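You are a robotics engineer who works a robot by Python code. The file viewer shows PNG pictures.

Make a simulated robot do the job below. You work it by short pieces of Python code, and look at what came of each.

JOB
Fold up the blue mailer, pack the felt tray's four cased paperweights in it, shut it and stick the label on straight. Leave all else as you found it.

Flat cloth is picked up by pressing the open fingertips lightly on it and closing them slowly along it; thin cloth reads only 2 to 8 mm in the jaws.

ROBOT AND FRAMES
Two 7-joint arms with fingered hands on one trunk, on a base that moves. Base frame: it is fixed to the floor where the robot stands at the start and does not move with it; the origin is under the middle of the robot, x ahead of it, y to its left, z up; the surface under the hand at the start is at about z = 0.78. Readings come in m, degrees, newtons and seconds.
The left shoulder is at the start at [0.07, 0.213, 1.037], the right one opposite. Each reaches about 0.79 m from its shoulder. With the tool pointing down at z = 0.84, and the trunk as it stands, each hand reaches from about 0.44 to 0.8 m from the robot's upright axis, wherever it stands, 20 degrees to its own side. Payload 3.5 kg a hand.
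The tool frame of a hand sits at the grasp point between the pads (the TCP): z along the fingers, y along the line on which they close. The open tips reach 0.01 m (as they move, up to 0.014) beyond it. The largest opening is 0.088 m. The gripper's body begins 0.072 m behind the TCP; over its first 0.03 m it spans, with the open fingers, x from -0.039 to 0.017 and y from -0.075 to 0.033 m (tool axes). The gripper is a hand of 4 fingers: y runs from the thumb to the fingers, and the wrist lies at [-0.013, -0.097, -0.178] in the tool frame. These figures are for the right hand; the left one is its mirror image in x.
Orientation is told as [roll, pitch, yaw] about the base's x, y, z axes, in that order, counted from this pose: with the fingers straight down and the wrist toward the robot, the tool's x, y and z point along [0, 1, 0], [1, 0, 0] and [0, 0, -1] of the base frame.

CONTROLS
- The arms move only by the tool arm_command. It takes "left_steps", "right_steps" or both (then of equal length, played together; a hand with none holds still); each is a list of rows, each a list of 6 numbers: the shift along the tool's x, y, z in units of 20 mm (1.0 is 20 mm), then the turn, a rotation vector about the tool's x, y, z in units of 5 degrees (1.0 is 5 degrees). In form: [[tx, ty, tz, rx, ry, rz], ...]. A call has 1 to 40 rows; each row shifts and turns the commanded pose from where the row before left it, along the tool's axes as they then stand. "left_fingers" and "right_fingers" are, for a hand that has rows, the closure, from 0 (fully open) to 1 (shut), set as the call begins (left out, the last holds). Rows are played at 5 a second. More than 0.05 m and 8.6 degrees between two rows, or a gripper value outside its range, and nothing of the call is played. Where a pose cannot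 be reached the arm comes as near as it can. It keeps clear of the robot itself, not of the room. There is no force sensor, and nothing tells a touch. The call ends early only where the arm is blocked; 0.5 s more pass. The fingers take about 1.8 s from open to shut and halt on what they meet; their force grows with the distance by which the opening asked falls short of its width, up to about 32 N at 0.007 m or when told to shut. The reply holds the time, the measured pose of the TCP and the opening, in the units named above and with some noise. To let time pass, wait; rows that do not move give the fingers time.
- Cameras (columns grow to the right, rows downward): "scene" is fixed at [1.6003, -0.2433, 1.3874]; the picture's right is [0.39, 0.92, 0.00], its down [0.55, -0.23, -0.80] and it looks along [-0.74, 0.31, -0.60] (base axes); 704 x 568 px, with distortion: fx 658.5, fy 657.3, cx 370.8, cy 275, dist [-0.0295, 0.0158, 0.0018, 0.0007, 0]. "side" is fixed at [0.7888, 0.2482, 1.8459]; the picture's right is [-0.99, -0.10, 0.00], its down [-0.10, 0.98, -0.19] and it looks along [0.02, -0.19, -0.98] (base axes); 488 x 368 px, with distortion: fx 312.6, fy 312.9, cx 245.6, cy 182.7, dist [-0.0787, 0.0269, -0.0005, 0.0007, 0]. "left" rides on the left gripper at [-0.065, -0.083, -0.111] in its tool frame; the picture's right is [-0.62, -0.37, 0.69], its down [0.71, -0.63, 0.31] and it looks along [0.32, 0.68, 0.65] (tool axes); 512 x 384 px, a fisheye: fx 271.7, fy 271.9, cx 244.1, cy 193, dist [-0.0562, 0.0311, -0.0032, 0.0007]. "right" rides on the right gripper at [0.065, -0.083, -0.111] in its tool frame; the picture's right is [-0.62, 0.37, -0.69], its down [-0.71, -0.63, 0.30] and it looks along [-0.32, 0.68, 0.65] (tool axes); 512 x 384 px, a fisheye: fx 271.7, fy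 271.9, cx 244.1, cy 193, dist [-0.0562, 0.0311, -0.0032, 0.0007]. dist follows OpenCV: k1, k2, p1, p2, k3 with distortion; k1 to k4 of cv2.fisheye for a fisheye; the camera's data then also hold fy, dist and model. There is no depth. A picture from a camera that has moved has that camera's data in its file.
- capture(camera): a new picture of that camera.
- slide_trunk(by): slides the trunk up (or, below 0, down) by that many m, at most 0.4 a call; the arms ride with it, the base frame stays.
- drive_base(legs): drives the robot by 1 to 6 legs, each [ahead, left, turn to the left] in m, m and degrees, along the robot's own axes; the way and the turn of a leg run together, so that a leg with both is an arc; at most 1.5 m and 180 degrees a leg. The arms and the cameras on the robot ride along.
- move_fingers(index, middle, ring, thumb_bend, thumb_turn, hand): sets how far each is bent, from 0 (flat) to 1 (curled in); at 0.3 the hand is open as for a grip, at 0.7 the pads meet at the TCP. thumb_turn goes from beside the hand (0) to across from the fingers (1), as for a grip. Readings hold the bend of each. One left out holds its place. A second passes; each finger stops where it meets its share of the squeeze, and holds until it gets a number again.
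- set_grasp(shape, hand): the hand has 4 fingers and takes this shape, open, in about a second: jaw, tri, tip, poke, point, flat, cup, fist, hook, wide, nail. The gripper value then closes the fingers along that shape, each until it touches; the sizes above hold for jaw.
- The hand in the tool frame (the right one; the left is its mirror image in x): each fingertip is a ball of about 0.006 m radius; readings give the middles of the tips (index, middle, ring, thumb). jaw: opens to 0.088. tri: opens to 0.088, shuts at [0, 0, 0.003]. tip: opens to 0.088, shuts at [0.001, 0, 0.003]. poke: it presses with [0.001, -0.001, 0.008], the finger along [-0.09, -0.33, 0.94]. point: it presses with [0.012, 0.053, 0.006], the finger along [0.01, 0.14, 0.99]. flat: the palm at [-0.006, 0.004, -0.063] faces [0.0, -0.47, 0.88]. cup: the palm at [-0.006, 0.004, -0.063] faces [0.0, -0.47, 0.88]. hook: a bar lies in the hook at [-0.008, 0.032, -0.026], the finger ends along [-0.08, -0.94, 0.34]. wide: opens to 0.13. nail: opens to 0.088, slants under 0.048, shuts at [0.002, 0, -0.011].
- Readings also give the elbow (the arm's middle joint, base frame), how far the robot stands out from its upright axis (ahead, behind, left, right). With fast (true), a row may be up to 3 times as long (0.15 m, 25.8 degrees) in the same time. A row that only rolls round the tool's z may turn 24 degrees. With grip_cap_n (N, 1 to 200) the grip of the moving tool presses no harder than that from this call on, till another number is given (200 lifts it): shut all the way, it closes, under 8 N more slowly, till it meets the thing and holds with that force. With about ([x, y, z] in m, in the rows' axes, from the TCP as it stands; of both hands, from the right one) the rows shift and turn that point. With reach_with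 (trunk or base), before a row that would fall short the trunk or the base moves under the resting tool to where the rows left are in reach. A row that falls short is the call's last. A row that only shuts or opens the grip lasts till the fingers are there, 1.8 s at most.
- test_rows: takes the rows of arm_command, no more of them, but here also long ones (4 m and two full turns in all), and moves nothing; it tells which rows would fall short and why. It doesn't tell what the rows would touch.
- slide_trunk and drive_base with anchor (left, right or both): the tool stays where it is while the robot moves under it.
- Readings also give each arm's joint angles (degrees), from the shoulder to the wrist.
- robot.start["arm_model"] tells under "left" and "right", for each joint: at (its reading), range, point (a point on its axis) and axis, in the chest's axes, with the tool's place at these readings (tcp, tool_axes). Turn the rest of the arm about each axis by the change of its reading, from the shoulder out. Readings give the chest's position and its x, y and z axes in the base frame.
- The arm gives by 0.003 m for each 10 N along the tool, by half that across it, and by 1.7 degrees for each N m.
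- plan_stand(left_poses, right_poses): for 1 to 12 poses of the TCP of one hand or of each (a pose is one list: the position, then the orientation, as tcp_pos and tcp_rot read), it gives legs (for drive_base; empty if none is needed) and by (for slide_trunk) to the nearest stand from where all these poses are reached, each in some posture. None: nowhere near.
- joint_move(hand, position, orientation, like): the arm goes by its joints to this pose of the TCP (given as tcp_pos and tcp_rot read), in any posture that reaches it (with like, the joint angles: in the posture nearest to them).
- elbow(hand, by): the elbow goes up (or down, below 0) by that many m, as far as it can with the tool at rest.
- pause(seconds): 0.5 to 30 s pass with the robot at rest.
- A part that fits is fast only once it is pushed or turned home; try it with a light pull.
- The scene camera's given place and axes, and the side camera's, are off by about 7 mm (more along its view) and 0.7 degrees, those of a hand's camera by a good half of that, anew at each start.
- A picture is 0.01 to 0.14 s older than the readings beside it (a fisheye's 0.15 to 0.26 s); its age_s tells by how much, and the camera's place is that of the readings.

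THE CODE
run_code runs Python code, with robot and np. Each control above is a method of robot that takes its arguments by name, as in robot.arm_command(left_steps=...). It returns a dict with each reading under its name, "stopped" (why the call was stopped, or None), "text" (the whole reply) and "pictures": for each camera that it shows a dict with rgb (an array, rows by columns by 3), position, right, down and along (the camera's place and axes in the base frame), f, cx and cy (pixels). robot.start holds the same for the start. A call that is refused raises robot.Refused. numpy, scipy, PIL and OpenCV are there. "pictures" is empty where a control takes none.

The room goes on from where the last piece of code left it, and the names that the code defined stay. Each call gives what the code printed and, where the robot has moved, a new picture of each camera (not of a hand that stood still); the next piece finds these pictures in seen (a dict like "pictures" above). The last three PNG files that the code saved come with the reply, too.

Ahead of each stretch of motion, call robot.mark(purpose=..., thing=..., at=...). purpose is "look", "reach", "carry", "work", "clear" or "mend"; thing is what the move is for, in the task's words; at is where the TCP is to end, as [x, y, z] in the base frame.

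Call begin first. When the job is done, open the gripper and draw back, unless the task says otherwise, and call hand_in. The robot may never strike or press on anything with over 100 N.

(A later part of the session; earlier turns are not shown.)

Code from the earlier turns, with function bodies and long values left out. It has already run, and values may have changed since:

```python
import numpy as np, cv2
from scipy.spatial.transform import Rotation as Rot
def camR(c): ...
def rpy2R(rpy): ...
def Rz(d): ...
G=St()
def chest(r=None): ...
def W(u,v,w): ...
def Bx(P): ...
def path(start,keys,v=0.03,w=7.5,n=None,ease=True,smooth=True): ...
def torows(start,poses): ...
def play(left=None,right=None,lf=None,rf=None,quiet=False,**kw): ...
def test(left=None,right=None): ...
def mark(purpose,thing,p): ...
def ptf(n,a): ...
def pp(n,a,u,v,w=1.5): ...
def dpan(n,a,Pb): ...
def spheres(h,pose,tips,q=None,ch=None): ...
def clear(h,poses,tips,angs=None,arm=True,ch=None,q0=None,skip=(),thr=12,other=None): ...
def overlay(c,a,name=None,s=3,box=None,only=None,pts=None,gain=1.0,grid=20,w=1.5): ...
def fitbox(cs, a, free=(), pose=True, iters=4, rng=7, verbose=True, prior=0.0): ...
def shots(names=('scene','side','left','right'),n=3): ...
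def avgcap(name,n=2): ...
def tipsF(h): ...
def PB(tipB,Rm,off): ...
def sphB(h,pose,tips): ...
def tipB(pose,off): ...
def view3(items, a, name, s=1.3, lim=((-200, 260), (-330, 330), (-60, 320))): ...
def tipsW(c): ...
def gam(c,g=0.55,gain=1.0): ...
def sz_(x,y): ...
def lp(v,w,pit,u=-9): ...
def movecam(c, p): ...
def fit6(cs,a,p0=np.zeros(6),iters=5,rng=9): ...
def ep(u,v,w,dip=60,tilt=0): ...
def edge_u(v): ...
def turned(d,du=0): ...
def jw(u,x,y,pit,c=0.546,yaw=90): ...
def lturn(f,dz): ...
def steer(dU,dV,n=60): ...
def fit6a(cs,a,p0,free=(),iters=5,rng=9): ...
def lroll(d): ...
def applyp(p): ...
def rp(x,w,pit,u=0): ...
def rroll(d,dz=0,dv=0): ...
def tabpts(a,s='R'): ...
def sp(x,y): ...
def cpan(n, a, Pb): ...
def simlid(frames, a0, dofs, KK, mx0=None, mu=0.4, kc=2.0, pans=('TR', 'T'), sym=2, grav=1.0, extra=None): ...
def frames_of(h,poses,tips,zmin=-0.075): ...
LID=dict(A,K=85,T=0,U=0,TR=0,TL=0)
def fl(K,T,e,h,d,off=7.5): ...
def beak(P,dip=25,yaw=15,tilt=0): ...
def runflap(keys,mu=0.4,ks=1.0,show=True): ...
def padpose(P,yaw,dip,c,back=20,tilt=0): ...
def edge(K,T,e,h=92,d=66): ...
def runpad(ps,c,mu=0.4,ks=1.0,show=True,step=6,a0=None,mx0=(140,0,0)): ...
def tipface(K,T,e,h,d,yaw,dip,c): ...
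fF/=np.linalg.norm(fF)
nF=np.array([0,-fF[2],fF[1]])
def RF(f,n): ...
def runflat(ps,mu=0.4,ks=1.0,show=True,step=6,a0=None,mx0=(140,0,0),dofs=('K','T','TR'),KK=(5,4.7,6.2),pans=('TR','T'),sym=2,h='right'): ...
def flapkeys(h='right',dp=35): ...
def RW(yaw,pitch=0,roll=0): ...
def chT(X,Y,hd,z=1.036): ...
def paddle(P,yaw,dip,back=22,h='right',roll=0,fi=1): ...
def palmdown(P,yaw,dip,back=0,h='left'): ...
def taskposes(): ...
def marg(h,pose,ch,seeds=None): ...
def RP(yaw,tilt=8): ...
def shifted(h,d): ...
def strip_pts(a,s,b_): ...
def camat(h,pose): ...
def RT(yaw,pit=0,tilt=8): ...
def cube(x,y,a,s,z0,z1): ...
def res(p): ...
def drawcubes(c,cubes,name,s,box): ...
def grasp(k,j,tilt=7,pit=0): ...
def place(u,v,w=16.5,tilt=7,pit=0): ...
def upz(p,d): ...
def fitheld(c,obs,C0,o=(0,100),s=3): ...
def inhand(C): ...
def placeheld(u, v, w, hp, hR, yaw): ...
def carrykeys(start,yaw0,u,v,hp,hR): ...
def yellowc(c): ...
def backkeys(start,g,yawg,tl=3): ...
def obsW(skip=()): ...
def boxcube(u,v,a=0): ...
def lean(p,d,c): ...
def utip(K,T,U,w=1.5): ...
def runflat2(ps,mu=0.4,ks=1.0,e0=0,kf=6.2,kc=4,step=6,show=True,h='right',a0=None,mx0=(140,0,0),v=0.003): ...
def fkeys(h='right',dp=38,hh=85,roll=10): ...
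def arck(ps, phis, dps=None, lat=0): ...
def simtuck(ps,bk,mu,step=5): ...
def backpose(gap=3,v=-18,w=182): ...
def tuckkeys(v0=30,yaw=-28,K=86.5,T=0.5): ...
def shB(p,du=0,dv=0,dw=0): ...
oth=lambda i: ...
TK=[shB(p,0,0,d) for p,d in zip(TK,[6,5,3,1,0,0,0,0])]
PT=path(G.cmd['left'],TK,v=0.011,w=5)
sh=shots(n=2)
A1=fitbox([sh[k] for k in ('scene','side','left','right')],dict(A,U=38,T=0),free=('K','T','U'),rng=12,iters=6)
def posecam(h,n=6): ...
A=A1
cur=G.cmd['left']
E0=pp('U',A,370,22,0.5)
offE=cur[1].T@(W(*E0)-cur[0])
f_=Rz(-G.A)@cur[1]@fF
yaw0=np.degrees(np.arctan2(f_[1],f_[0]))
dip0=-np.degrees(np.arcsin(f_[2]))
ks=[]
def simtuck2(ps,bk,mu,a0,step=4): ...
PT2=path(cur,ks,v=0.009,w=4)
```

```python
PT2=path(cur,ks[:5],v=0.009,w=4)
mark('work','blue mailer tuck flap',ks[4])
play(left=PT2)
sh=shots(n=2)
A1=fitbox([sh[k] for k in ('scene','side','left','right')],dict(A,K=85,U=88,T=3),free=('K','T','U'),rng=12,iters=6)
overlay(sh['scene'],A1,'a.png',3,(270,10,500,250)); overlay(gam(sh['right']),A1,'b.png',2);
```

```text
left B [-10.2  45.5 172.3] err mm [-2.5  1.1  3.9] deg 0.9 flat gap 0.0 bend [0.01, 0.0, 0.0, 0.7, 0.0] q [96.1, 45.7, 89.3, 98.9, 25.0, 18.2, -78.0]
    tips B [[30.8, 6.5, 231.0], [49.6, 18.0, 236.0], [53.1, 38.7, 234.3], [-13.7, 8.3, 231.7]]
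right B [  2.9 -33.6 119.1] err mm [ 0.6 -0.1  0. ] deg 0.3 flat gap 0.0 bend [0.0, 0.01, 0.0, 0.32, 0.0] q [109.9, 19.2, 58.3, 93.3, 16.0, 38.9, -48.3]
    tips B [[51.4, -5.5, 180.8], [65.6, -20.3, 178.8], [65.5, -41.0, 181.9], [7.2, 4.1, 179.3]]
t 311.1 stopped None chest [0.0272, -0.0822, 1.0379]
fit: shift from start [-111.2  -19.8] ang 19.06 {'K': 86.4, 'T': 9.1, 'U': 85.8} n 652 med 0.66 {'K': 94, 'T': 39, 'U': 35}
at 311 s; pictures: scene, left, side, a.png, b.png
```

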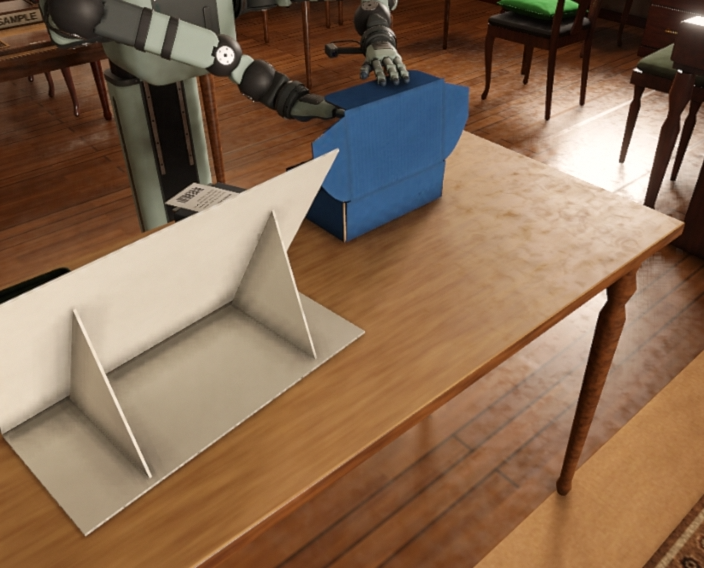

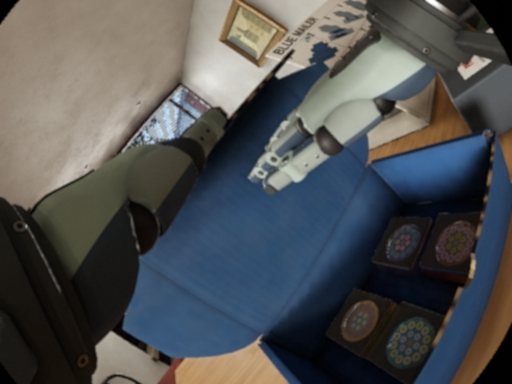

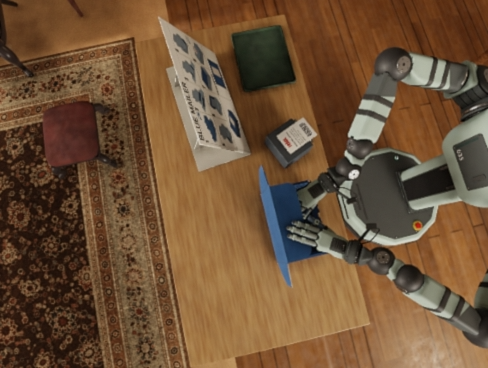

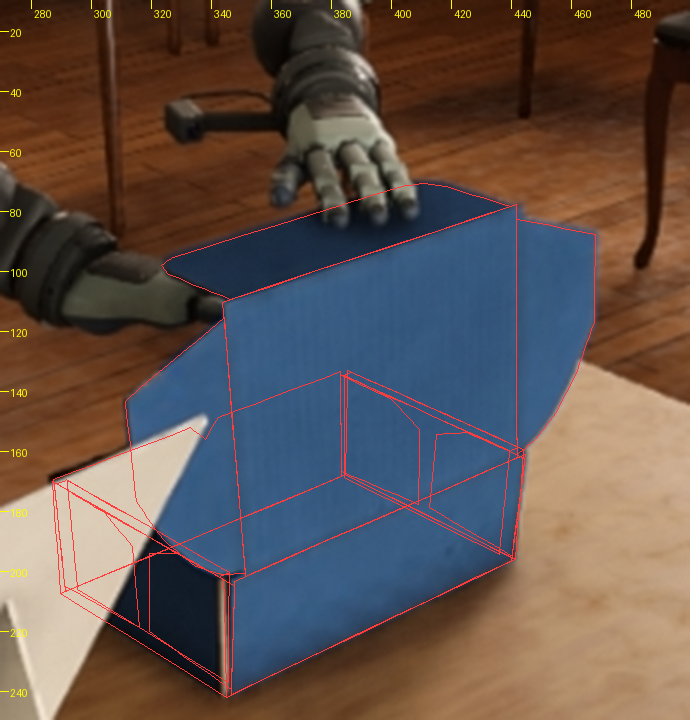

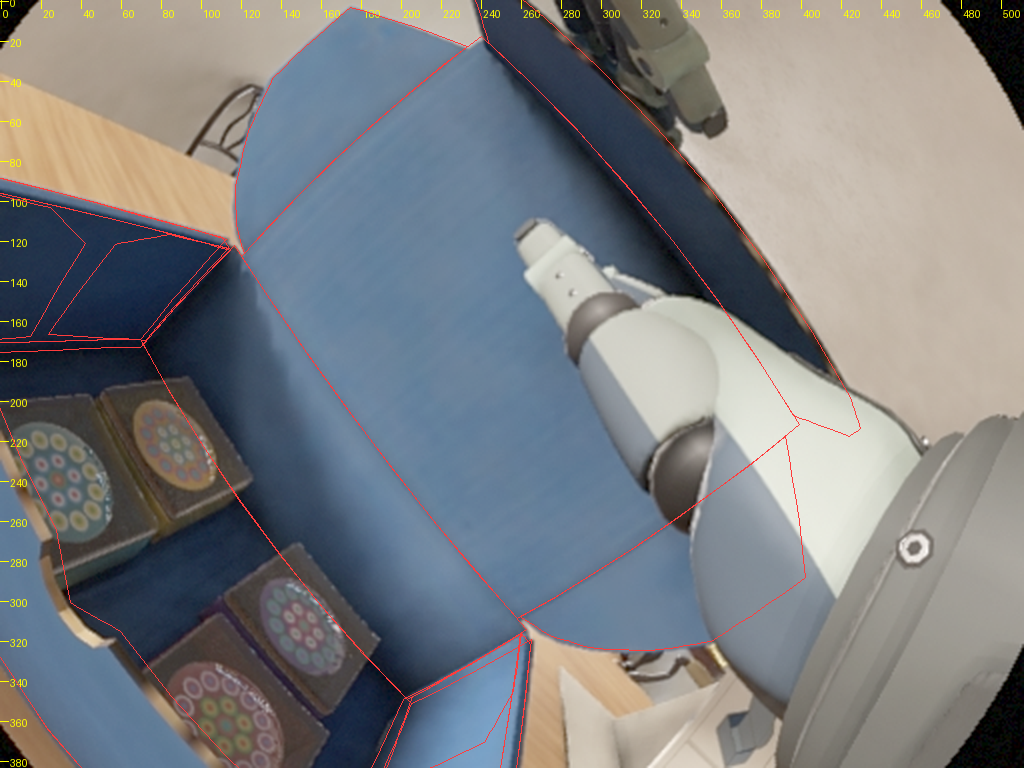

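```python
A=A1
HH=100; DP=38; RL=13; BKK=30
def fkeys(h='right',K0=86.5,T0=-1.5):
    E_=[(edge(K0,T0,0,HH)+[13,0,0],36),(edge(87,2,0,HH),36),(edge(88,9,2,HH)+[0,-1.5,0],36),(edge(88.5,18,5,HH)+[0,-3,0],34),(edge(88.5,18,15,HH)+[0,-1,0],24),(edge(88,15,30,HH),15),(edge(88,11,50,HH)+[0,1,0],10),(edge(88,7,70,HH)+[0,1.5,0],7),(edge(88,5,82,HH)+[0,1.5,0],7)]
    return [paddle(P,y,DP,BKK,h,RL,2) for P,y in E_]
FK=fkeys()
Rm_,t_=ptf('TR',dict(LID,K=88,T=5,TR=82))
for i in range(4):
    q=(tipB(FK[-1],tipsF('right')[i])-t_)@Rm_; print(i,'h %.1f d %.1f off %.1f'%(q[0]-152,-q[1]-107,q[2]-1.5))
def akeys(h='right',ht=81,dt=42,e=103,Ts=(5,15,28,40,51),K=88):
    out=[]
    for i,T_ in enumerate(Ts):
        out.append(paddle(fl(K,T_,e,ht-0.3*i,dt,1.5),7,DP-2*i,0,h,RL,2))
    return out
for mu,e0 in [(1.3,-2),(0.6,0)]:
    print('mu',mu,'e0',e0); out,D=runflat2(FK+akeys(),mu,e0=e0,kf=3.1,step=5,kc=2)
```

```text
0 h 107.8 d 21.1 off -9.8
1 h 86.9 d 26.2 off -9.6
2 h 79.3 d 44.1 off -4.6
3 h 152.5 d 32.0 off -11.9
mu 1.3 e0 -2
0 [ 125. -164.  156.] K 85 phi -6 e -2 []
5 [ 110. -164.  157.] K 85 phi -1 e 0 [('TR', 'ring', 101, 66, 0.1)]
10 [  95. -165.  157.] K 86 phi 5 e 2 [('TR', 'ring', 101, 66, 0.1)]
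15 [  79. -167.  155.] K 89 phi 10 e 3 [('TR', 'ring', 94, 66, 0.2)]
20 [  65. -169.  151.] K 91 phi 16 e 5 [('TR', 'ring', 93, 66, 0.3)]
25 [  56. -167.  148.] K 89 phi 14 e 20 [('TR', 'ring', 93, 66, 1.6)]
30 [  46. -161.  147.] K 88 phi 11 e 37 [('TR', 'ring', 100, 66, 1.5)]
35 [  37. -149.  148.] K 89 phi 8 e 54 [('TR', 'ring', 100, 66, 1.7)]
40 [  33. -135.  150.] K 89 phi 5 e 69 [('TR', 'ring', 100, 66, 1.8)]
45 [  32. -120.  153.] K 90 phi 3 e 82 [('TR', 'ring', 100, 66, 2.1)]
50 [  34. -105.  154.] K 90 phi 1 e 102 [('TR', 'idxT', 107, 18, 8.6)]
55 [  24. -105.  147.] K 83 phi 12 e 102 [('TR', 'idxT', 107, 18, 8.2)]
60 [  14. -105.  137.] K 81 phi 20 e 101 [('TR', 'idxT', 105, 18, 8.2)]
65 [   5. -105.  127.] K 80 phi 28 e 101 [('TR', 'idxT', 102, 18, 8.2)]
70 [  -1. -105.  115.] K 80 phi 35 e 101 [('TR', 'idxT', 99, 18, 8.3)]
75 [  -6. -105.  102.] K 79 phi 42 e 100 [('TR', 'idxT', 97, 19, 9.9)]
77 [  -8. -105.   96.] K 78 phi 45 e 100 [('TR', 'idxT', 96, 19, 11.9), ('T', 'thT', 138, 0, 0.5)]
mu 0.6 e0 0
0 [ 125. -164.  156.] K 85 phi -6 e -0 []
5 [ 110. -164.  157.] K 85 phi -2 e 2 [('TR', 'ring', 101, 66, 0.1)]
10 [  95. -165.  157.] K 85 phi 4 e 4 [('TR', 'ring', 101, 66, 0.2)]
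15 [  79. -167.  155.] K 88 phi 9 e 5 [('TR', 'ring', 94, 66, 0.2)]
20 [  65. -169.  151.] K 91 phi 15 e 7 [('TR', 'ring', 93, 66, 0.3)]
25 [  56. -167.  148.] K 90 phi 14 e 19 [('TR', 'ring', 93, 66, 1.4)]
30 [  46. -161.  147.] K 89 phi 10 e 37 [('TR', 'ring', 99, 66, 1.5)]
35 [  37. -149.  148.] K 89 phi 8 e 54 [('TR', 'ring', 99, 66, 1.6)]
40 [  33. -135.  150.] K 90 phi 5 e 69 [('TR', 'ring', 100, 66, 1.7)]
45 [  32. -120.  153.] K 90 phi 3 e 82 [('TR', 'ring', 100, 66, 2.0)]
50 [  34. -105.  154.] K 89 phi 2 e 102 [('TR', 'idxT', 107, 17, 8.5)]
55 [  24. -105.  147.] K 84 phi 12 e 102 [('TR', 'idxT', 107, 18, 8.0)]
60 [  14. -105.  137.] K 84 phi 18 e 101 [('TR', 'idxT', 103, 18, 7.6)]
65 [   5. -105.  127.] K 83 phi 25 e 101 [('TR', 'idxT', 99, 19, 7.3)]
70 [  -1. -105.  115.] K 83 phi 32 e 100 [('TR', 'idxT', 95, 20, 7.0)]
75 [  -6. -105.  102.] K 83 phi 38 e 100 [('TR', 'idxT', 91, 22, 8.0)]
77 [  -8. -105.   96.] K 83 phi 41 e 100 [('TR', 'idxT', 90, 23, 8.7)]
at 311 s; pictures: none, as the robot has not moved
```

```python
RL=24
def fkeys(h='right',K0=86.5,T0=-1.5):
    E_=[(edge(K0,T0,0,HH)+[13,0,0],36,12),(edge(87,2,0,HH),36,12),(edge(88,9,2,HH)+[0,-1.5,0],36,12),(edge(88.5,18,5,HH)+[0,-3,0],34,12),(edge(88.5,18,15,HH)+[0,-1,0],24,14),(edge(88,15,30,HH),15,17),(edge(88,11,50,HH)+[0,1,0],10,20),(edge(88,7,70,HH)+[0,1.5,0],6,RL),(edge(88,5,82,HH)+[0,1.5,0],5,RL)]
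    return [paddle(P,y,DP,BKK,h,rl,2) for P,y,rl in E_]
FK=fkeys()
for i in range(4):
    q=(tipB(FK[-1],tipsF('right')[i])-t_)@Rm_; print(i,'h %.1f d %.1f off %.1f'%(q[0]-152,-q[1]-107,q[2]-1.5))
def akeys(h='right',ht=81,dt=42.5,e=102,Ts=(5,15,28,40,51),K=88):
    out=[]
    for i,T_ in enumerate(Ts):
        Rm=paddle([0,0,0],5,DP-1.5*i,0,h,RL,2)[1]
        P=fl(K,T_,e,ht-0.3*i,dt,7.5)*[1,1 if h=='right' else -1,1]
        out.append(PB(P,Rm,tipsF(h)[2]))
    return out
for mu,e0 in [(1.3,-2),(0.6,0)]:
    print('mu',mu,'e0',e0); out,D=runflat2(FK+akeys(),mu,e0=e0,kf=3.1,step=6,kc=2)
ch=chest()
for h in ('left','right'): print(h,[round(marg(h,p,ch)[0]) for p in fkeys(h)+akeys(h)])
aE=dict(A,K=88,T=51,TL=102,TR=102,U=46)
for h in ('left','right'): clear(h,[akeys(h)[-1]],tipsF(h),aE,arm=False)
view3([(h,akeys(h)[-1],tipsF(h)) for h in ('left','right')]+[('right',fkeys()[0],tipsF('right'))],aE,'a.png',s=1.1,lim=((-260,200),(-380,300),(-20,380)));
```

```text
0 h 105.8 d 23.6 off -17.8
1 h 85.2 d 28.2 off -13.8
2 h 78.5 d 45.1 off -5.0
3 h 149.8 d 35.3 off -24.4
mu 1.3 e0 -2
0 [ 125. -164.  157.] K 85 phi -6 e -2 []
6 [ 107. -164.  157.] K 85 phi 1 e 1 [('TR', 'ring', 101, 66, 0.1)]
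12 [  90. -166.  156.] K 87 phi 6 e 3 [('TR', 'ring', 95, 66, 0.2)]
18 [  69. -168.  152.] K 91 phi 14 e 4 [('TR', 'ring', 93, 66, 0.2)]
24 [  59. -168.  148.] K 89 phi 15 e 14 [('TR', 'ring', 93, 66, 1.7)]
30 [  49. -164.  147.] K 89 phi 12 e 30 [('TR', 'ring', 100, 66, 1.5)]
36 [  36. -149.  147.] K 89 phi 8 e 54 [('TR', 'ring', 100, 66, 1.7)]
42 [  32. -130.  151.] K 89 phi 5 e 74 [('TR', 'ring', 100, 66, 1.9)]
48 [  33. -111.  154.] K 90 phi 2 e 92 [('TR', 'ringT', 78, 41, 3.4)]
54 [  25. -105.  150.] K 90 phi 7 e 99 [('TR', 'ringT', 79, 41, 3.8)]
60 [  12. -106.  138.] K 89 phi 19 e 99 [('TR', 'ringT', 79, 41, 3.8)]
66 [   2. -105.  125.] K 89 phi 29 e 99 [('TR', 'ringT', 79, 42, 3.8)]
72 [  -5. -105.  110.] K 88 phi 40 e 99 [('TR', 'ringT', 79, 42, 3.8)]
77 [  -9. -105.   96.] K 87 phi 48 e 99 [('TR', 'ringT', 80, 45, 3.5), ('T', 'th', 147, 0, 3.1)]
mu 0.6 e0 0
0 [ 125. -164.  157.] K 85 phi -6 e -0 []
6 [ 107. -164.  157.] K 85 phi -0 e 2 [('TR', 'ring', 101, 66, 0.1)]
12 [  90. -166.  156.] K 86 phi 5 e 5 [('TR', 'ring', 95, 66, 0.2)]
18 [  69. -168.  152.] K 90 phi 13 e 6 [('TR', 'ring', 93, 66, 0.3)]
24 [  59. -168.  148.] K 91 phi 15 e 14 [('TR', 'ring', 93, 66, 1.4)]
30 [  49. -164.  147.] K 90 phi 12 e 30 [('TR', 'ring', 99, 66, 1.5)]
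36 [  36. -149.  147.] K 89 phi 8 e 54 [('TR', 'ring', 99, 66, 1.6)]
42 [  32. -130.  151.] K 90 phi 5 e 74 [('TR', 'ring', 100, 66, 1.8)]
48 [  33. -111.  154.] K 90 phi 2 e 92 [('TR', 'ringT', 78, 41, 3.3)]
54 [  25. -105.  150.] K 90 phi 7 e 99 [('TR', 'ringT', 79, 41, 3.7)]
60 [  12. -106.  138.] K 89 phi 19 e 99 [('TR', 'ringT', 79, 42, 3.6)]
66 [   2. -105.  125.] K 88 phi 29 e 99 [('TR', 'ringT', 79, 42, 3.6)]
72 [  -5. -105.  110.] K 88 phi 39 e 99 [('TR', 'ringT', 79, 43, 3.5)]
77 [  -9. -105.   96.] K 87 phi 47 e 99 [('TR', 'ringT', 78, 45, 3.4), ('T', 'th', 146, 0, 1.0)]
left [27, 42, 52, 57, 55, 53, 50, 47, 46, 45, 45, 39, 36, 33]
right [31, 45, 51, 56, 56, 53, 49, 45, 43, 43, 43, 45, 41, 39]
left clear: U/thb -8@0, T/th -5@0, U/th -5@0, TL/th -2@0, T/thb -1@0, U/palm -0@0, TL/ringT 0@0, TL/ring 0@0, TL/idxT 2@0, TL/midT 3@0, TL/mid 3@0, TL/idx 4@0, T/idxT 4@0, T/idx 6@0, TL/thb 6@0
right clear: U/thb -8@0, T/th -5@0, U/th -5@0, TR/th -2@0, T/thb -1@0, U/palm -0@0, TR/ringT 0@0, TR/ring 0@0, TR/idxT 2@0, TR/midT 3@0, TR/mid 3@0, TR/idx 4@0, T/idxT 4@0, T/idx 6@0, TR/thb 6@0
at 311 s; pictures: a.png
```

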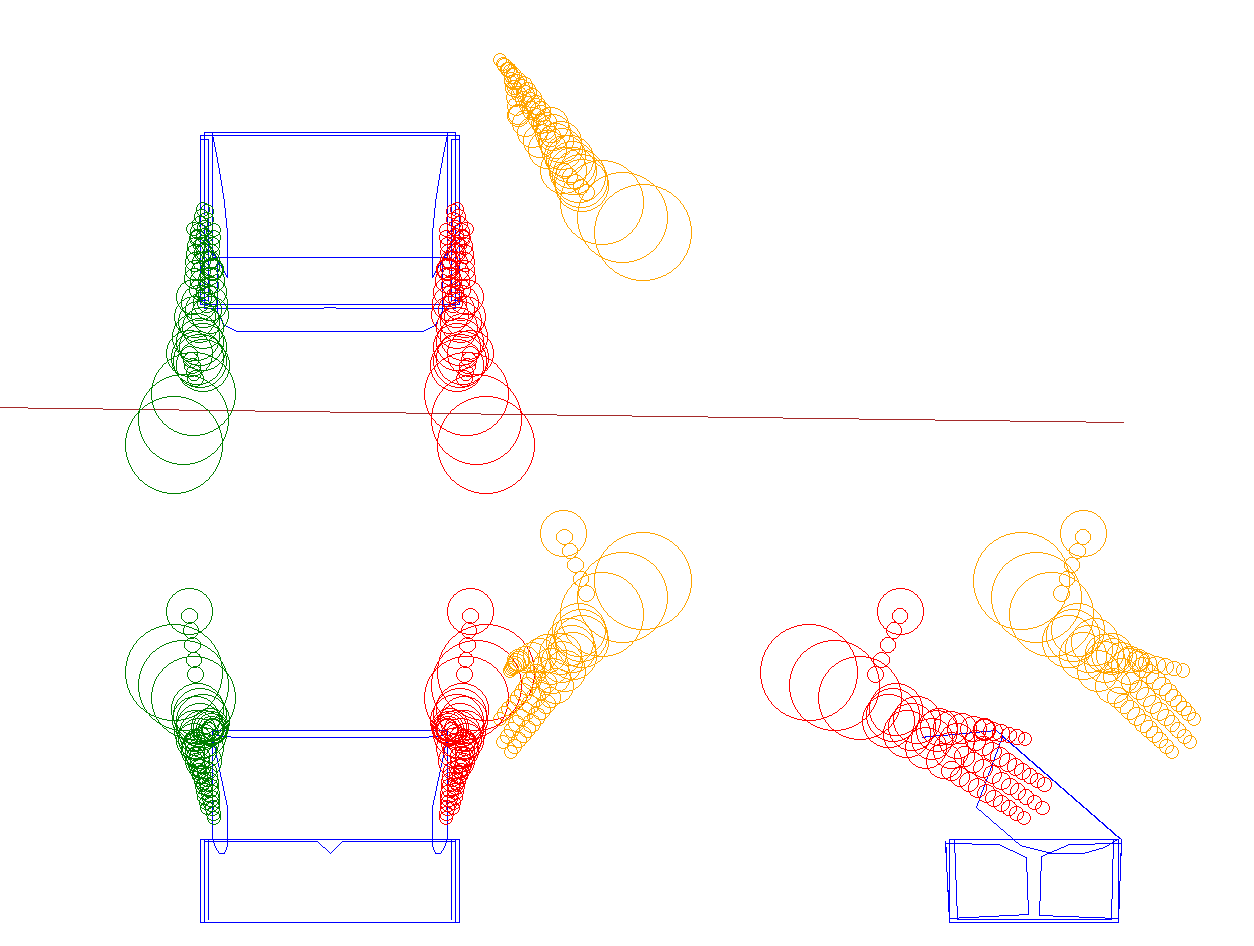

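```python
def apose(T_,yaw,dp,rl,h='right',ht=81,dt=42.5,e=102,K=88,off=7.5):
    Rm=paddle([0,0,0],yaw,dp,0,h,rl,2)[1]
    P=fl(K,T_,e,ht,dt,off)*[1,1 if h=='right' else -1,1]
    return PB(P,Rm,tipsF(h)[2])
for T_ in (5,28,51):
    res_=[]
    aE=dict(A,K=88,T=T_,TL=102,TR=102,U=46)
    for yaw in (5,10,15,20,25):
        for dp in (10,18,26,34,42):
            for rl in (18,24,30,36,42):
                P_,r_,N_=sphB('right',apose(T_,yaw,dp,rl),tipsF('right'))
                k=~np.isin(N_,['ring','ringT']); k2=np.isin(N_,['mid','midT','idx','idxT'])
                g1=np.min([dpan(n,aE,P_)-r_ for n in ('TR','T','U','PR','SR','F')],0)
                res_.append((min(g1[k2].min()*2,g1[k&~k2].min()),yaw,dp,rl,round(g1[k2].min(),1),round(g1[k&~k2].min(),1)))
    res_.sort(reverse=True); print(T_)
    for rl in (24,30,36): print('  ',[x[1:] for x in res_ if x[3]==rl][:3])
```

```text
5
   [(5, 10, 24, np.float64(4.0), np.float64(33.2)), (5, 18, 24, np.float64(3.5), np.float64(31.7)), (5, 26, 24, np.float64(3.0), np.float64(28.1))]
   [(5, 10, 30, np.float64(5.7), np.float64(36.2)), (5, 18, 30, np.float64(5.2), np.float64(35.0)), (5, 26, 30, np.float64(4.8), np.float64(31.9))]
   [(5, 10, 36, np.float64(7.3), np.float64(38.9)), (5, 18, 36, np.float64(6.8), np.float64(38.0)), (5, 26, 36, np.float64(6.4), np.float64(35.6))]
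28
   [(5, 10, 24, np.float64(3.1), np.float64(25.7)), (5, 18, 24, np.float64(2.7), np.float64(20.1)), (5, 26, 24, np.float64(2.5), np.float64(10.6))]
   [(5, 10, 30, np.float64(4.8), np.float64(29.9)), (5, 18, 30, np.float64(4.5), np.float64(22.2)), (5, 26, 30, np.float64(4.3), np.float64(12.4))]
   [(5, 10, 36, np.float64(6.5), np.float64(34.0)), (5, 18, 36, np.float64(6.2), np.float64(24.6)), (5, 26, 36, np.float64(6.0), np.float64(15.5))]
51
   [(5, 10, 24, np.float64(2.7), np.float64(4.2)), (10, 10, 24, np.float64(1.6), np.float64(7.4)), (10, 18, 24, np.float64(1.3), np.float64(1.4))]
   [(5, 10, 30, np.float64(4.5), np.float64(7.2)), (10, 10, 30, np.float64(3.4), np.float64(11.2)), (10, 18, 30, np.float64(3.1), np.float64(5.1))]
   [(5, 10, 36, np.float64(6.3), np.float64(10.8)), (10, 10, 36, np.float64(5.1), np.float64(15.6)), (10, 18, 36, np.float64(4.8), np.float64(8.9))]
at 311 s; pictures: none, as the robot has not moved
```

```python
AKP=[(5,5,35,27),(15,7,29,30),(28,9,22,32),(40,11,16,33),(51,13,12,34)]
def akeys(h='right',**kw): return [apose(T_,y,dp,rl,h,**kw) for T_,y,dp,rl in AKP]
for h in ('left','right'):
    print(h,[round(marg(h,p,ch)[0]) for p in akeys(h)])
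    clear(h,akeys(h),tipsF(h),lambda i:dict(A,K=88,T=AKP[i][0],TL=102,TR=102,U=46),thr=10)
Arel=dict(A,K=87,T=-1.5,U=47,TL=0,TR=0)
cl=G.cmd['left']; cr=G.cmd['right']
def padk(h,P,yaw,dp,rl): 
    return PB(np.array(P)*[1,1 if h=='right' else -1,1],paddle([0,0,0],yaw,dp,0,h,rl,2)[1],tipsF(h)[2])
L1=shB(cl,-2,0,-7)
PL1=[shB(cl,-1,0,-4),L1]
keysL=[shB(cl,2,0,22),shB(cl,10,8,48),PB((68,75,292),palmdown((0,0,0),-30,15,0,'left')[1],tipsF('left')[1]),padk('left',(100,-175,240),32,30,50),padk('left',(128,-183,180),36,37,18),fkeys('left')[0]]
PL2=path(L1,keysL,v=0.028,w=7.5); PLx=PL1+PL2
keysR=[shB(cr,-14,-22,-4),padk('right',(58,-130,168),26,14,68),padk('right',(72,-196,162),30,26,40),padk('right',(116,-190,158),35,35,18),fkeys('right')[0]]
PR2=path(cr,keysR,v=0.028,w=7.5,n=len(PL2)-2); PRx=[cr]*4+PR2
print(len(PLx),len(PRx))
n=max(len(PLx),len(PRx)); PLx+= [PLx[-1]]*(n-len(PLx)); PRx+=[PRx[-1]]*(n-len(PRx))
Q=clear('left',PLx[4:],tipsF('left'),Arel,thr=15,other=lambda i:spheres('right',PRx[i+4],tipsF('right')))
Q=clear('right',PRx[4:],tipsF('right'),Arel,thr=15)
print([np.round(tipB(p,tipsF('left')[1])).tolist() for p in PLx]); print([np.round(tipB(p,tipsF('right')[1])).tolist() for p in PRx])
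test(left=PLx,right=PRx)
```

```text
left [47, 39, 32, 29, 30]
left clear: TL/ringT 0@3, TL/ring 2@0, TL/midT 3@0, TL/mid 5@0, TL/idxT 7@0, TL/idx 9@0
   q end [ 69.  57.  90. 115. -18.  30.  18.] min margin [ 84.  63.  33.  29.  31.  78. 121.]
right [45, 43, 36, 32, 33]
right clear: TR/ringT -0@1, TR/ring 2@0, TR/midT 3@0, TR/mid 5@0, TR/idxT 7@0, TR/idx 9@0
   q end [ 79.  43.  78. 111. -24.  41.  19.] min margin [ 77.  51.  43.  32.  33.  70. 113.]
35 37
left clear: U/idxT -3@0, U/idx 1@0, U/mid 2@0, U/ring 3@0, TL/ring 5@30, TL/mid 11@30, U/midT 11@0, U/ringT 13@0
   q end [106.  23.  52.  30.   7. -57.  35.] min margin [55. 43. 51. 16. 38. 51. 98.]
right clear: TR/midT 2@23, TR/idxT 3@22, TR/ring 5@32, TR/mid 10@23, TR/idx 10@22, TR/ringT 15@14
   q end [106.  16.  56.  34.  13. -49.  35.] min margin [ 60.  39.  64.  32.  70.  66. 106.]
[[52.0, 16.0, 226.0], [51.0, 16.0, 223.0], [54.0, 16.0, 247.0], [61.0, 20.0, 271.0], [66.0, 35.0, 284.0], [66.0, 61.0, 290.0], [69.0, 78.0, 293.0], [76.0, 92.0, 297.0], [83.0, 106.0, 301.0], [89.0, 120.0, 303.0], [96.0, 132.0, 304.0], [102.0, 144.0, 305.0], [108.0, 155.0, 304.0], [113.0, 165.0, 302.0], [117.0, 174.0, 300.0], [121.0, 182.0, 297.0], [125.0, 189.0, 293.0], [127.0, 194.0, 288.0], [129.0, 197.0, 283.0], [130.0, 199.0, 278.0], [130.0, 200.0, 272.0], [129.0, 198.0, 266.0], [128.0, 196.0, 260.0], [125.0, 192.0, 255.0], [122.0, 186.0, 250.0], [119.0, 180.0, 246.0], [125.0, 183.0, 244.0], [131.0, 184.0, 235.0], [136.0, 183.0, 222.0], [140.0, 182.0, 209.0], [144.0, 180.0, 197.0], [146.0, 178.0, 188.0], [145.0, 171.0, 179.0], [143.0, 164.0, 171.0], [142.0, 157.0, 165.0], [142.0, 157.0, 165.0], [142.0, 157.0, 165.0]]
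[[66.0, -21.0, 183.0], [66.0, -21.0, 183.0], [66.0, -21.0, 183.0], [66.0, -21.0, 183.0], [52.0, -42.0, 179.0], [53.0, -57.0, 178.0], [55.0, -71.0, 177.0], [56.0, -84.0, 176.0], [59.0, -96.0, 176.0], [61.0, -107.0, 175.0], [63.0, -117.0, 175.0], [66.0, -126.0, 175.0], [68.0, -134.0, 175.0], [70.0, -141.0, 176.0], [72.0, -146.0, 176.0], [74.0, -150.0, 176.0], [76.0, -153.0, 176.0], [77.0, -155.0, 176.0], [78.0, -156.0, 177.0], [79.0, -156.0, 177.0], [79.0, -154.0, 176.0], [79.0, -152.0, 176.0], [78.0, -149.0, 176.0], [77.0, -146.0, 175.0], [76.0, -143.0, 173.0], [75.0, -146.0, 172.0], [78.0, -162.0, 171.0], [81.0, -178.0, 171.0], [85.0, -192.0, 170.0], [91.0, -200.0, 170.0], [102.0, -202.0, 170.0], [113.0, -200.0, 169.0], [123.0, -195.0, 168.0], [131.0, -189.0, 167.0], [136.0, -180.0, 167.0], [139.0, -168.0, 166.0], [142.0, -157.0, 165.0]]
every row is in reach
left fingertips at the last pose, as now bent (base frame): [[0.718, 0.355, 0.967], [0.713, 0.357, 0.946], [0.695, 0.358, 0.936], [0.704, 0.363, 1.009]]
right fingertips at the last pose, as now bent (base frame): [[0.821, 0.065, 0.965], [0.813, 0.065, 0.946], [0.802, 0.051, 0.935], [0.813, 0.052, 1.008]]
at 311 s; pictures: scene, side
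```

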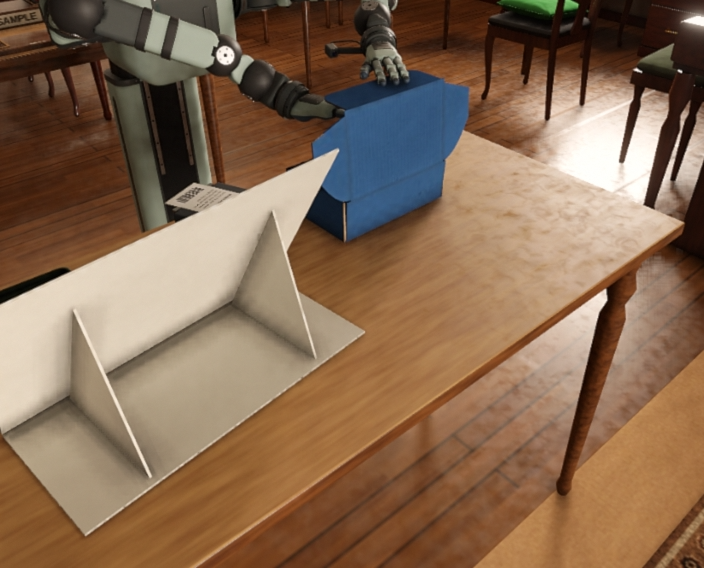

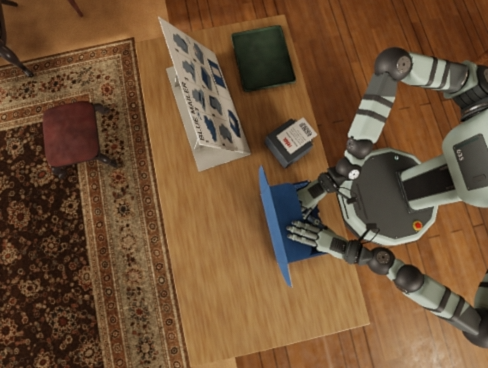

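```python
def tpath(start,keys,off,**kw):
    # path that interpolates the tool point 'off' instead of the TCP
    f=lambda p:(p[0]+p[1]@off,p[1])
    return [(p[0]-p[1]@off,p[1]) for p in path(f(start),[f(k) for k in keys],**kw)]
keysL=[shB(cl,2,0,22),shB(cl,10,6,52),PB((66,60,294),palmdown((0,0,0),-31,12,0,'left')[1],tipsF('left')[1]),padk('left',(104,-160,255),34,26,-42),padk('left',(126,-183,190),36,35,-5),fkeys('left')[0]]
PL2=tpath(L1,keysL,tipsF('left')[1],v=0.028,w=7.5); PLx=PL1+PL2
keysR=[shB(cr,-14,-22,-4),padk('right',(55,-130,165),27,12,-62),padk('right',(70,-198,160),31,24,-28),padk('right',(116,-192,157),35,34,0),fkeys('right')[0]]
PR2=tpath(cr,keysR,tipsF('right')[2],v=0.028,w=7.5,n=len(PL2)-2); PRx=[cr]*4+PR2
print(len(PLx),len(PRx))
n=max(len(PLx),len(PRx)); PLx+= [PLx[-1]]*(n-len(PLx)); PRx+=[PRx[-1]]*(n-len(PRx))
Q=clear('left',PLx[4:],tipsF('left'),Arel,thr=15,other=lambda i:spheres('right',PRx[i+4],tipsF('right')))
Q=clear('right',PRx[4:],tipsF('right'),Arel,thr=15)
print([np.round(tipB(p,tipsF('left')[1])).tolist() for p in PLx]); print([np.round(tipB(p,tipsF('right')[1])).tolist() for p in PRx])
print(np.abs(np.array(torows(cl,PLx))).max(0),np.abs(np.array(torows(cr,PRx))).max(0))
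test(left=PLx,right=PRx)
```

```text
22 22
left clear: U/idxT 1@0, TL/ring 5@17, U/mid 5@0, U/idx 5@0, U/ring 6@0, TL/mid 11@17, U/midT 12@0, U/ringT 14@0
   q end [104.  22.  59.  26.  20. -57.  24.] min margin [56. 43. 57. 19. 35. 51. 98.]
right clear: TR/idxT -1@11, TR/idx 4@11, TR/ring 5@17, TR/midT 6@10, TR/mid 11@11
   q end [104.  14.  66.  28.  27. -49.  21.] min margin [ 59.  37.  76.  26.  54.  66. 122.]
[[52.0, 16.0, 226.0], [51.0, 16.0, 223.0], [54.0, 16.0, 247.0], [60.0, 18.0, 273.0], [64.0, 31.0, 287.0], [65.0, 58.0, 294.0], [71.0, 74.0, 293.0], [77.0, 88.0, 291.0], [84.0, 101.0, 288.0], [90.0, 113.0, 283.0], [97.0, 124.0, 277.0], [103.0, 134.0, 270.0], [109.0, 143.0, 263.0], [116.0, 152.0, 254.0], [123.0, 160.0, 241.0], [130.0, 167.0, 227.0], [136.0, 171.0, 213.0], [140.0, 172.0, 200.0], [141.0, 169.0, 189.0], [142.0, 165.0, 179.0], [142.0, 161.0, 171.0], [142.0, 157.0, 165.0]]
[[66.0, -21.0, 183.0], [66.0, -21.0, 183.0], [66.0, -21.0, 183.0], [66.0, -21.0, 183.0], [53.0, -40.0, 179.0], [49.0, -56.0, 177.0], [49.0, -71.0, 175.0], [51.0, -86.0, 174.0], [55.0, -100.0, 172.0], [58.0, -115.0, 172.0], [60.0, -131.0, 172.0], [63.0, -149.0, 172.0], [66.0, -166.0, 172.0], [72.0, -179.0, 172.0], [82.0, -185.0, 171.0], [97.0, -188.0, 170.0], [113.0, -188.0, 169.0], [125.0, -186.0, 168.0], [131.0, -182.0, 167.0], [135.0, -173.0, 166.0], [139.0, -164.0, 166.0], [142.0, -157.0, 165.0]]
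[1.11069176 0.8510539  0.97010533 0.86407774 1.0862066  1.17110953] [0.70942812 0.87365338 0.76593652 0.47271912 1.0700202  1.18947726]
every row is in reach
left fingertips at the last pose, as now bent (base frame): [[0.718, 0.356, 0.967], [0.713, 0.358, 0.946], [0.695, 0.358, 0.936], [0.704, 0.363, 1.009]]
right fingertips at the last pose, as now bent (base frame): [[0.821, 0.065, 0.965], [0.814, 0.065, 0.946], [0.803, 0.051, 0.935], [0.813, 0.052, 1.008]]
at 311 s; pictures: scene, side
```

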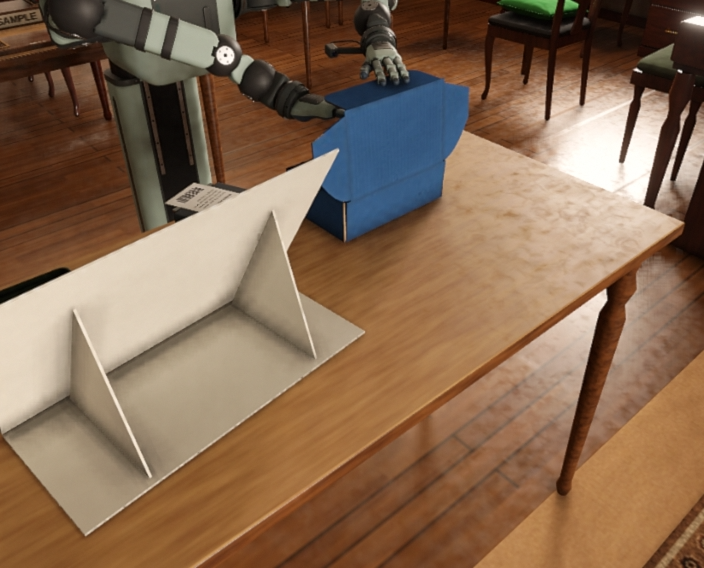

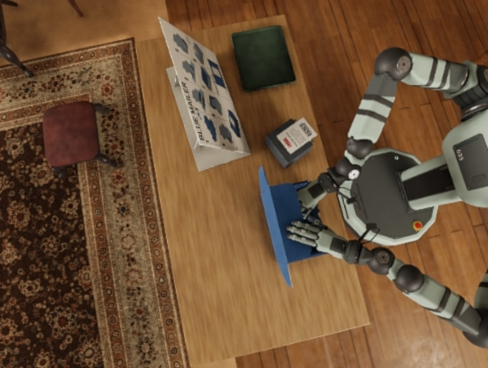

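```python
keysR=[shB(cr,-14,-22,-4),padk('right',(52,-140,165),27,12,-62),padk('right',(66,-212,160),31,24,-28),padk('right',(114,-203,157),35,34,0),fkeys('right')[0]]
PR2=tpath(cr,keysR,tipsF('right')[2],v=0.028,w=7.5,n=len(PL2)-2); PRx=[cr]*4+PR2
Q=clear('right',PRx[4:],tipsF('right'),Arel,thr=15)
mark('work','blue mailer tuck flap',L1)
play(left=PLx[:2],quiet=True)
mark('reach','blue mailer dust flaps',fkeys('left')[0])
play(left=PLx[2:],right=PRx[2:])
sh=shots(n=2)
A1=fitbox([sh[k] for k in ('scene','side','left','right')],Arel,free=('K','T','U','TL','TR'),rng=10,iters=6)
overlay(sh['scene'],A1,'a.png',3,(250,10,520,250)); overlay(gam(sh['right']),A1,'b.png',2); overlay(gam(sh['left']),A1,'c.png',2);
```

```text
right clear: TR/ring 5@17, TR/mid 11@17, TR/idxT 13@11
   q end [104.  14.  66.  28.  27. -49.  21.] min margin [ 59.  37.  77.  26.  55.  66. 122.]
left B [ 77.8 123.4 221.5] err mm [ 0.9 -2.4  0.7] deg 0.1 flat gap 0.0 bend [0.0, 0.0, 0.0, 0.7, 0.0] q [103.8, 18.6, 67.9, 20.0, 36.7, -57.0, 8.7]
    tips B [[148.0, 154.9, 187.1], [143.3, 155.3, 166.2], [126.6, 161.4, 157.8], [134.8, 163.6, 229.4]]
right B [  77.4 -125.3  221.6] err mm [0.4 0.4 0.8] deg 0.1 flat gap 0.0 bend [0.0, 0.01, 0.0, 0.32, 0.0] q [104.6, 15.6, 69.3, 30.5, 30.6, -46.8, 18.6]
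    tips B [[147.1, -155.4, 187.0], [140.3, -153.6, 167.6], [125.2, -162.9, 156.6], [135.6, -165.6, 229.6]]
t 317.8 stopped None chest [0.0282, -0.0806, 1.0354]
fit: shift from start [-110.5  -20.6] ang 18.95 {'K': 85.4, 'T': 4.2, 'U': 37.4, 'TL': 1.9, 'TR': 1.0} n 678 med 0.50 {'K': 94, 'T': 47, 'U': 94, 'TL': 32, 'TR': 16}
at 318 s; pictures: scene, right, left, side, a.png, b.png, c.png
```

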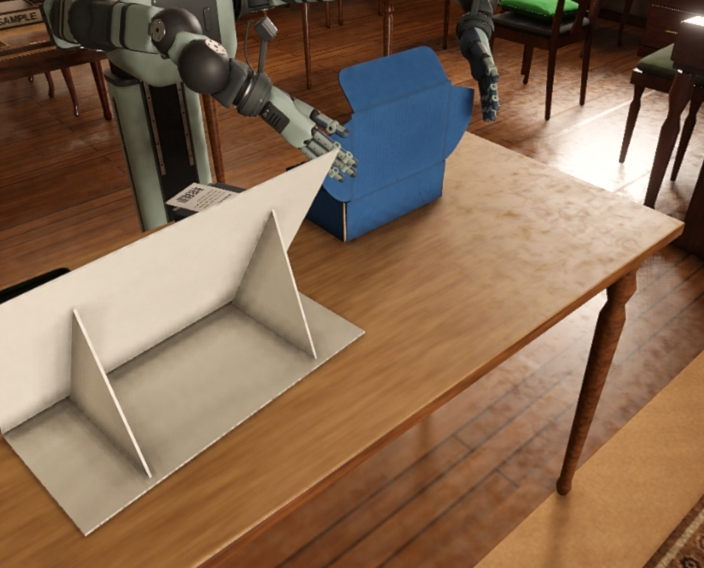

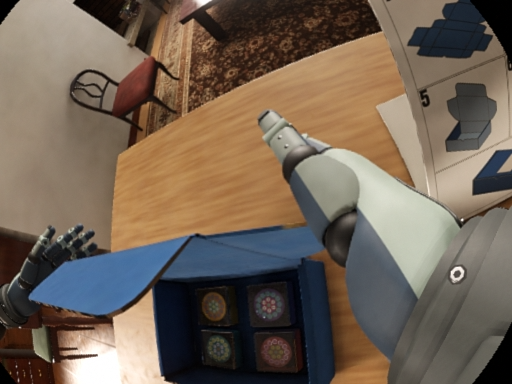

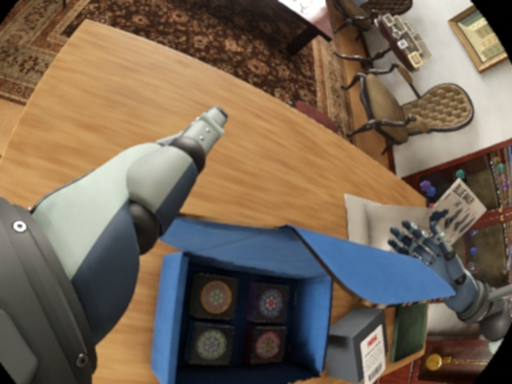

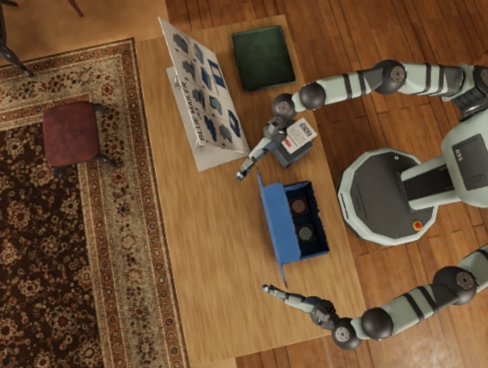

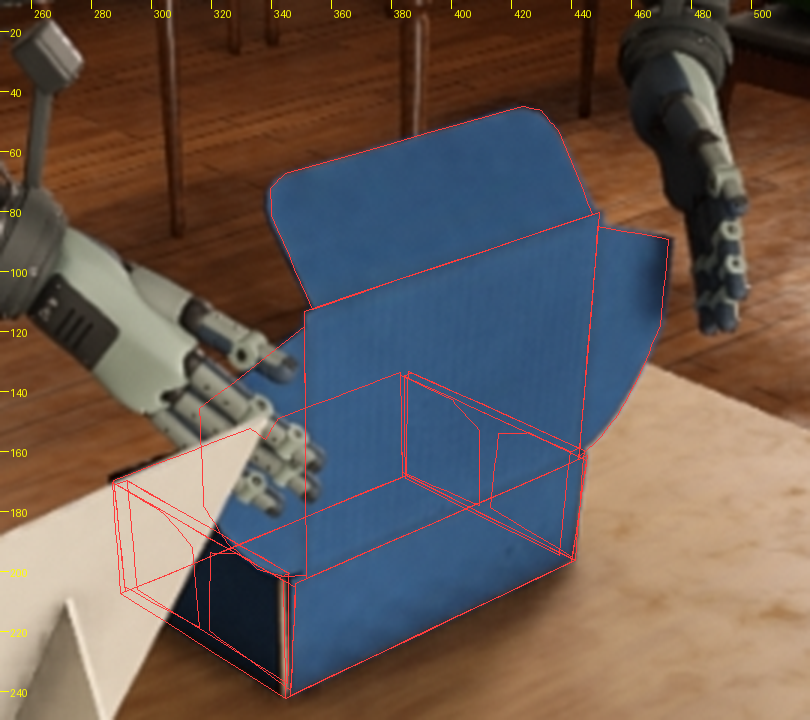

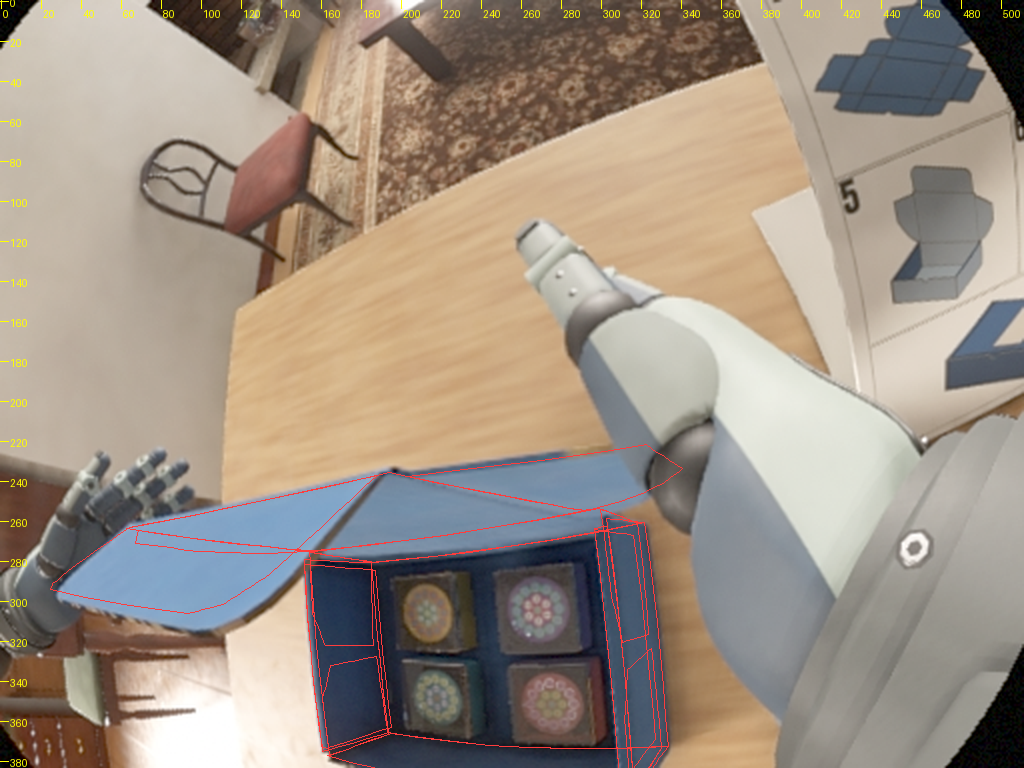

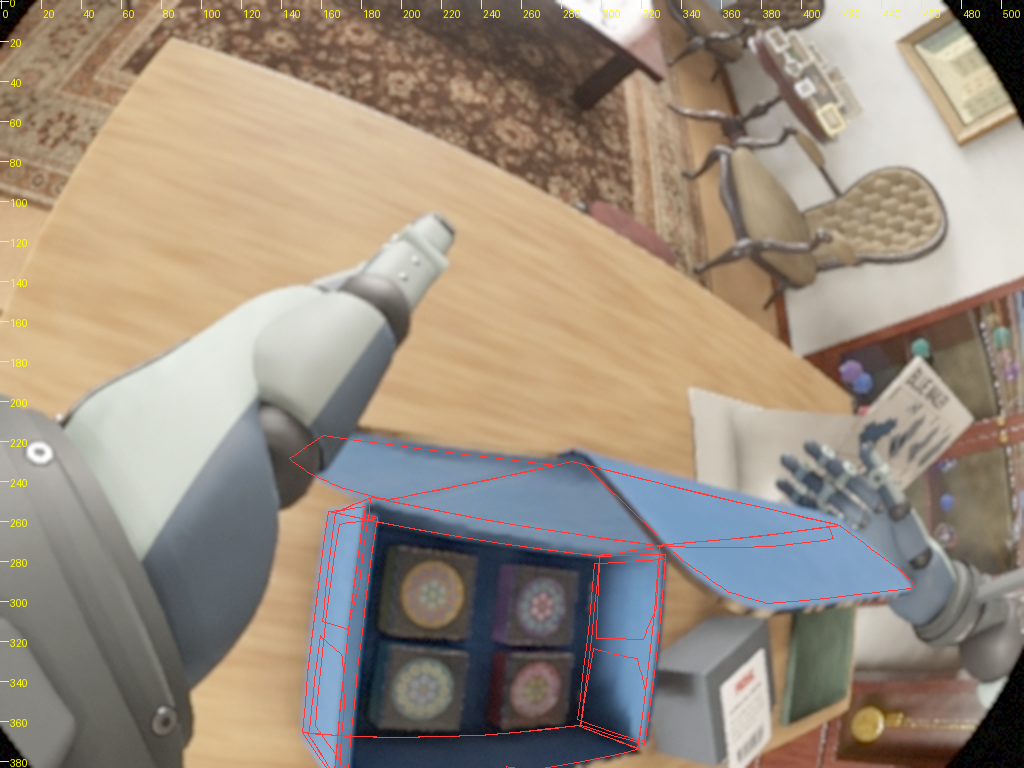

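```python
C0,A0=G.C.copy(),G.A
for names in [('scene','side'),('left','right'),('scene','side','left','right')]:
    G.C,G.A=C0.copy(),A0
    A2=fitbox([sh[k] for k in names],dict(A1,K=87,T=0,U=46,TL=0,TR=0),free=('K','T','U','TL','TR','F'),rng=6,iters=5)
overlay(gam(sh['right']),A2,'b.png',3,(0,200,360,384)); overlay(gam(sh['left']),A2,'c.png',3,(120,200,480,384));
```

```text
fit: shift from start [-110.1  -19.9] ang 19.50 {'K': 85.9, 'T': 4.4, 'U': 37.8, 'TL': 0.4, 'TR': 1.9, 'F': 87.0} n 483 med 0.30 {'K': 94, 'T': 44, 'U': 60, 'TL': 32, 'TR': 16, 'F': 32}
fit: shift from start [-113.1  -20.9] ang 18.01 {'K': 87.3, 'T': -0.0, 'U': 46.1, 'TL': 0.0, 'TR': 0.0, 'F': 89.8} n 197 med 0.63 {'K': 0, 'T': 0, 'U': 41, 'TL': 0, 'TR': 0, 'F': 7}
fit: shift from start [-110.3  -20.6] ang 18.99 {'K': 85.6, 'T': 4.1, 'U': 37.5, 'TL': 1.6, 'TR': 1.0, 'F': 86.9} n 676 med 0.51 {'K': 94, 'T': 46, 'U': 93, 'TL': 32, 'TR': 16, 'F': 37}
at 318 s; pictures: b.png, c.png
```

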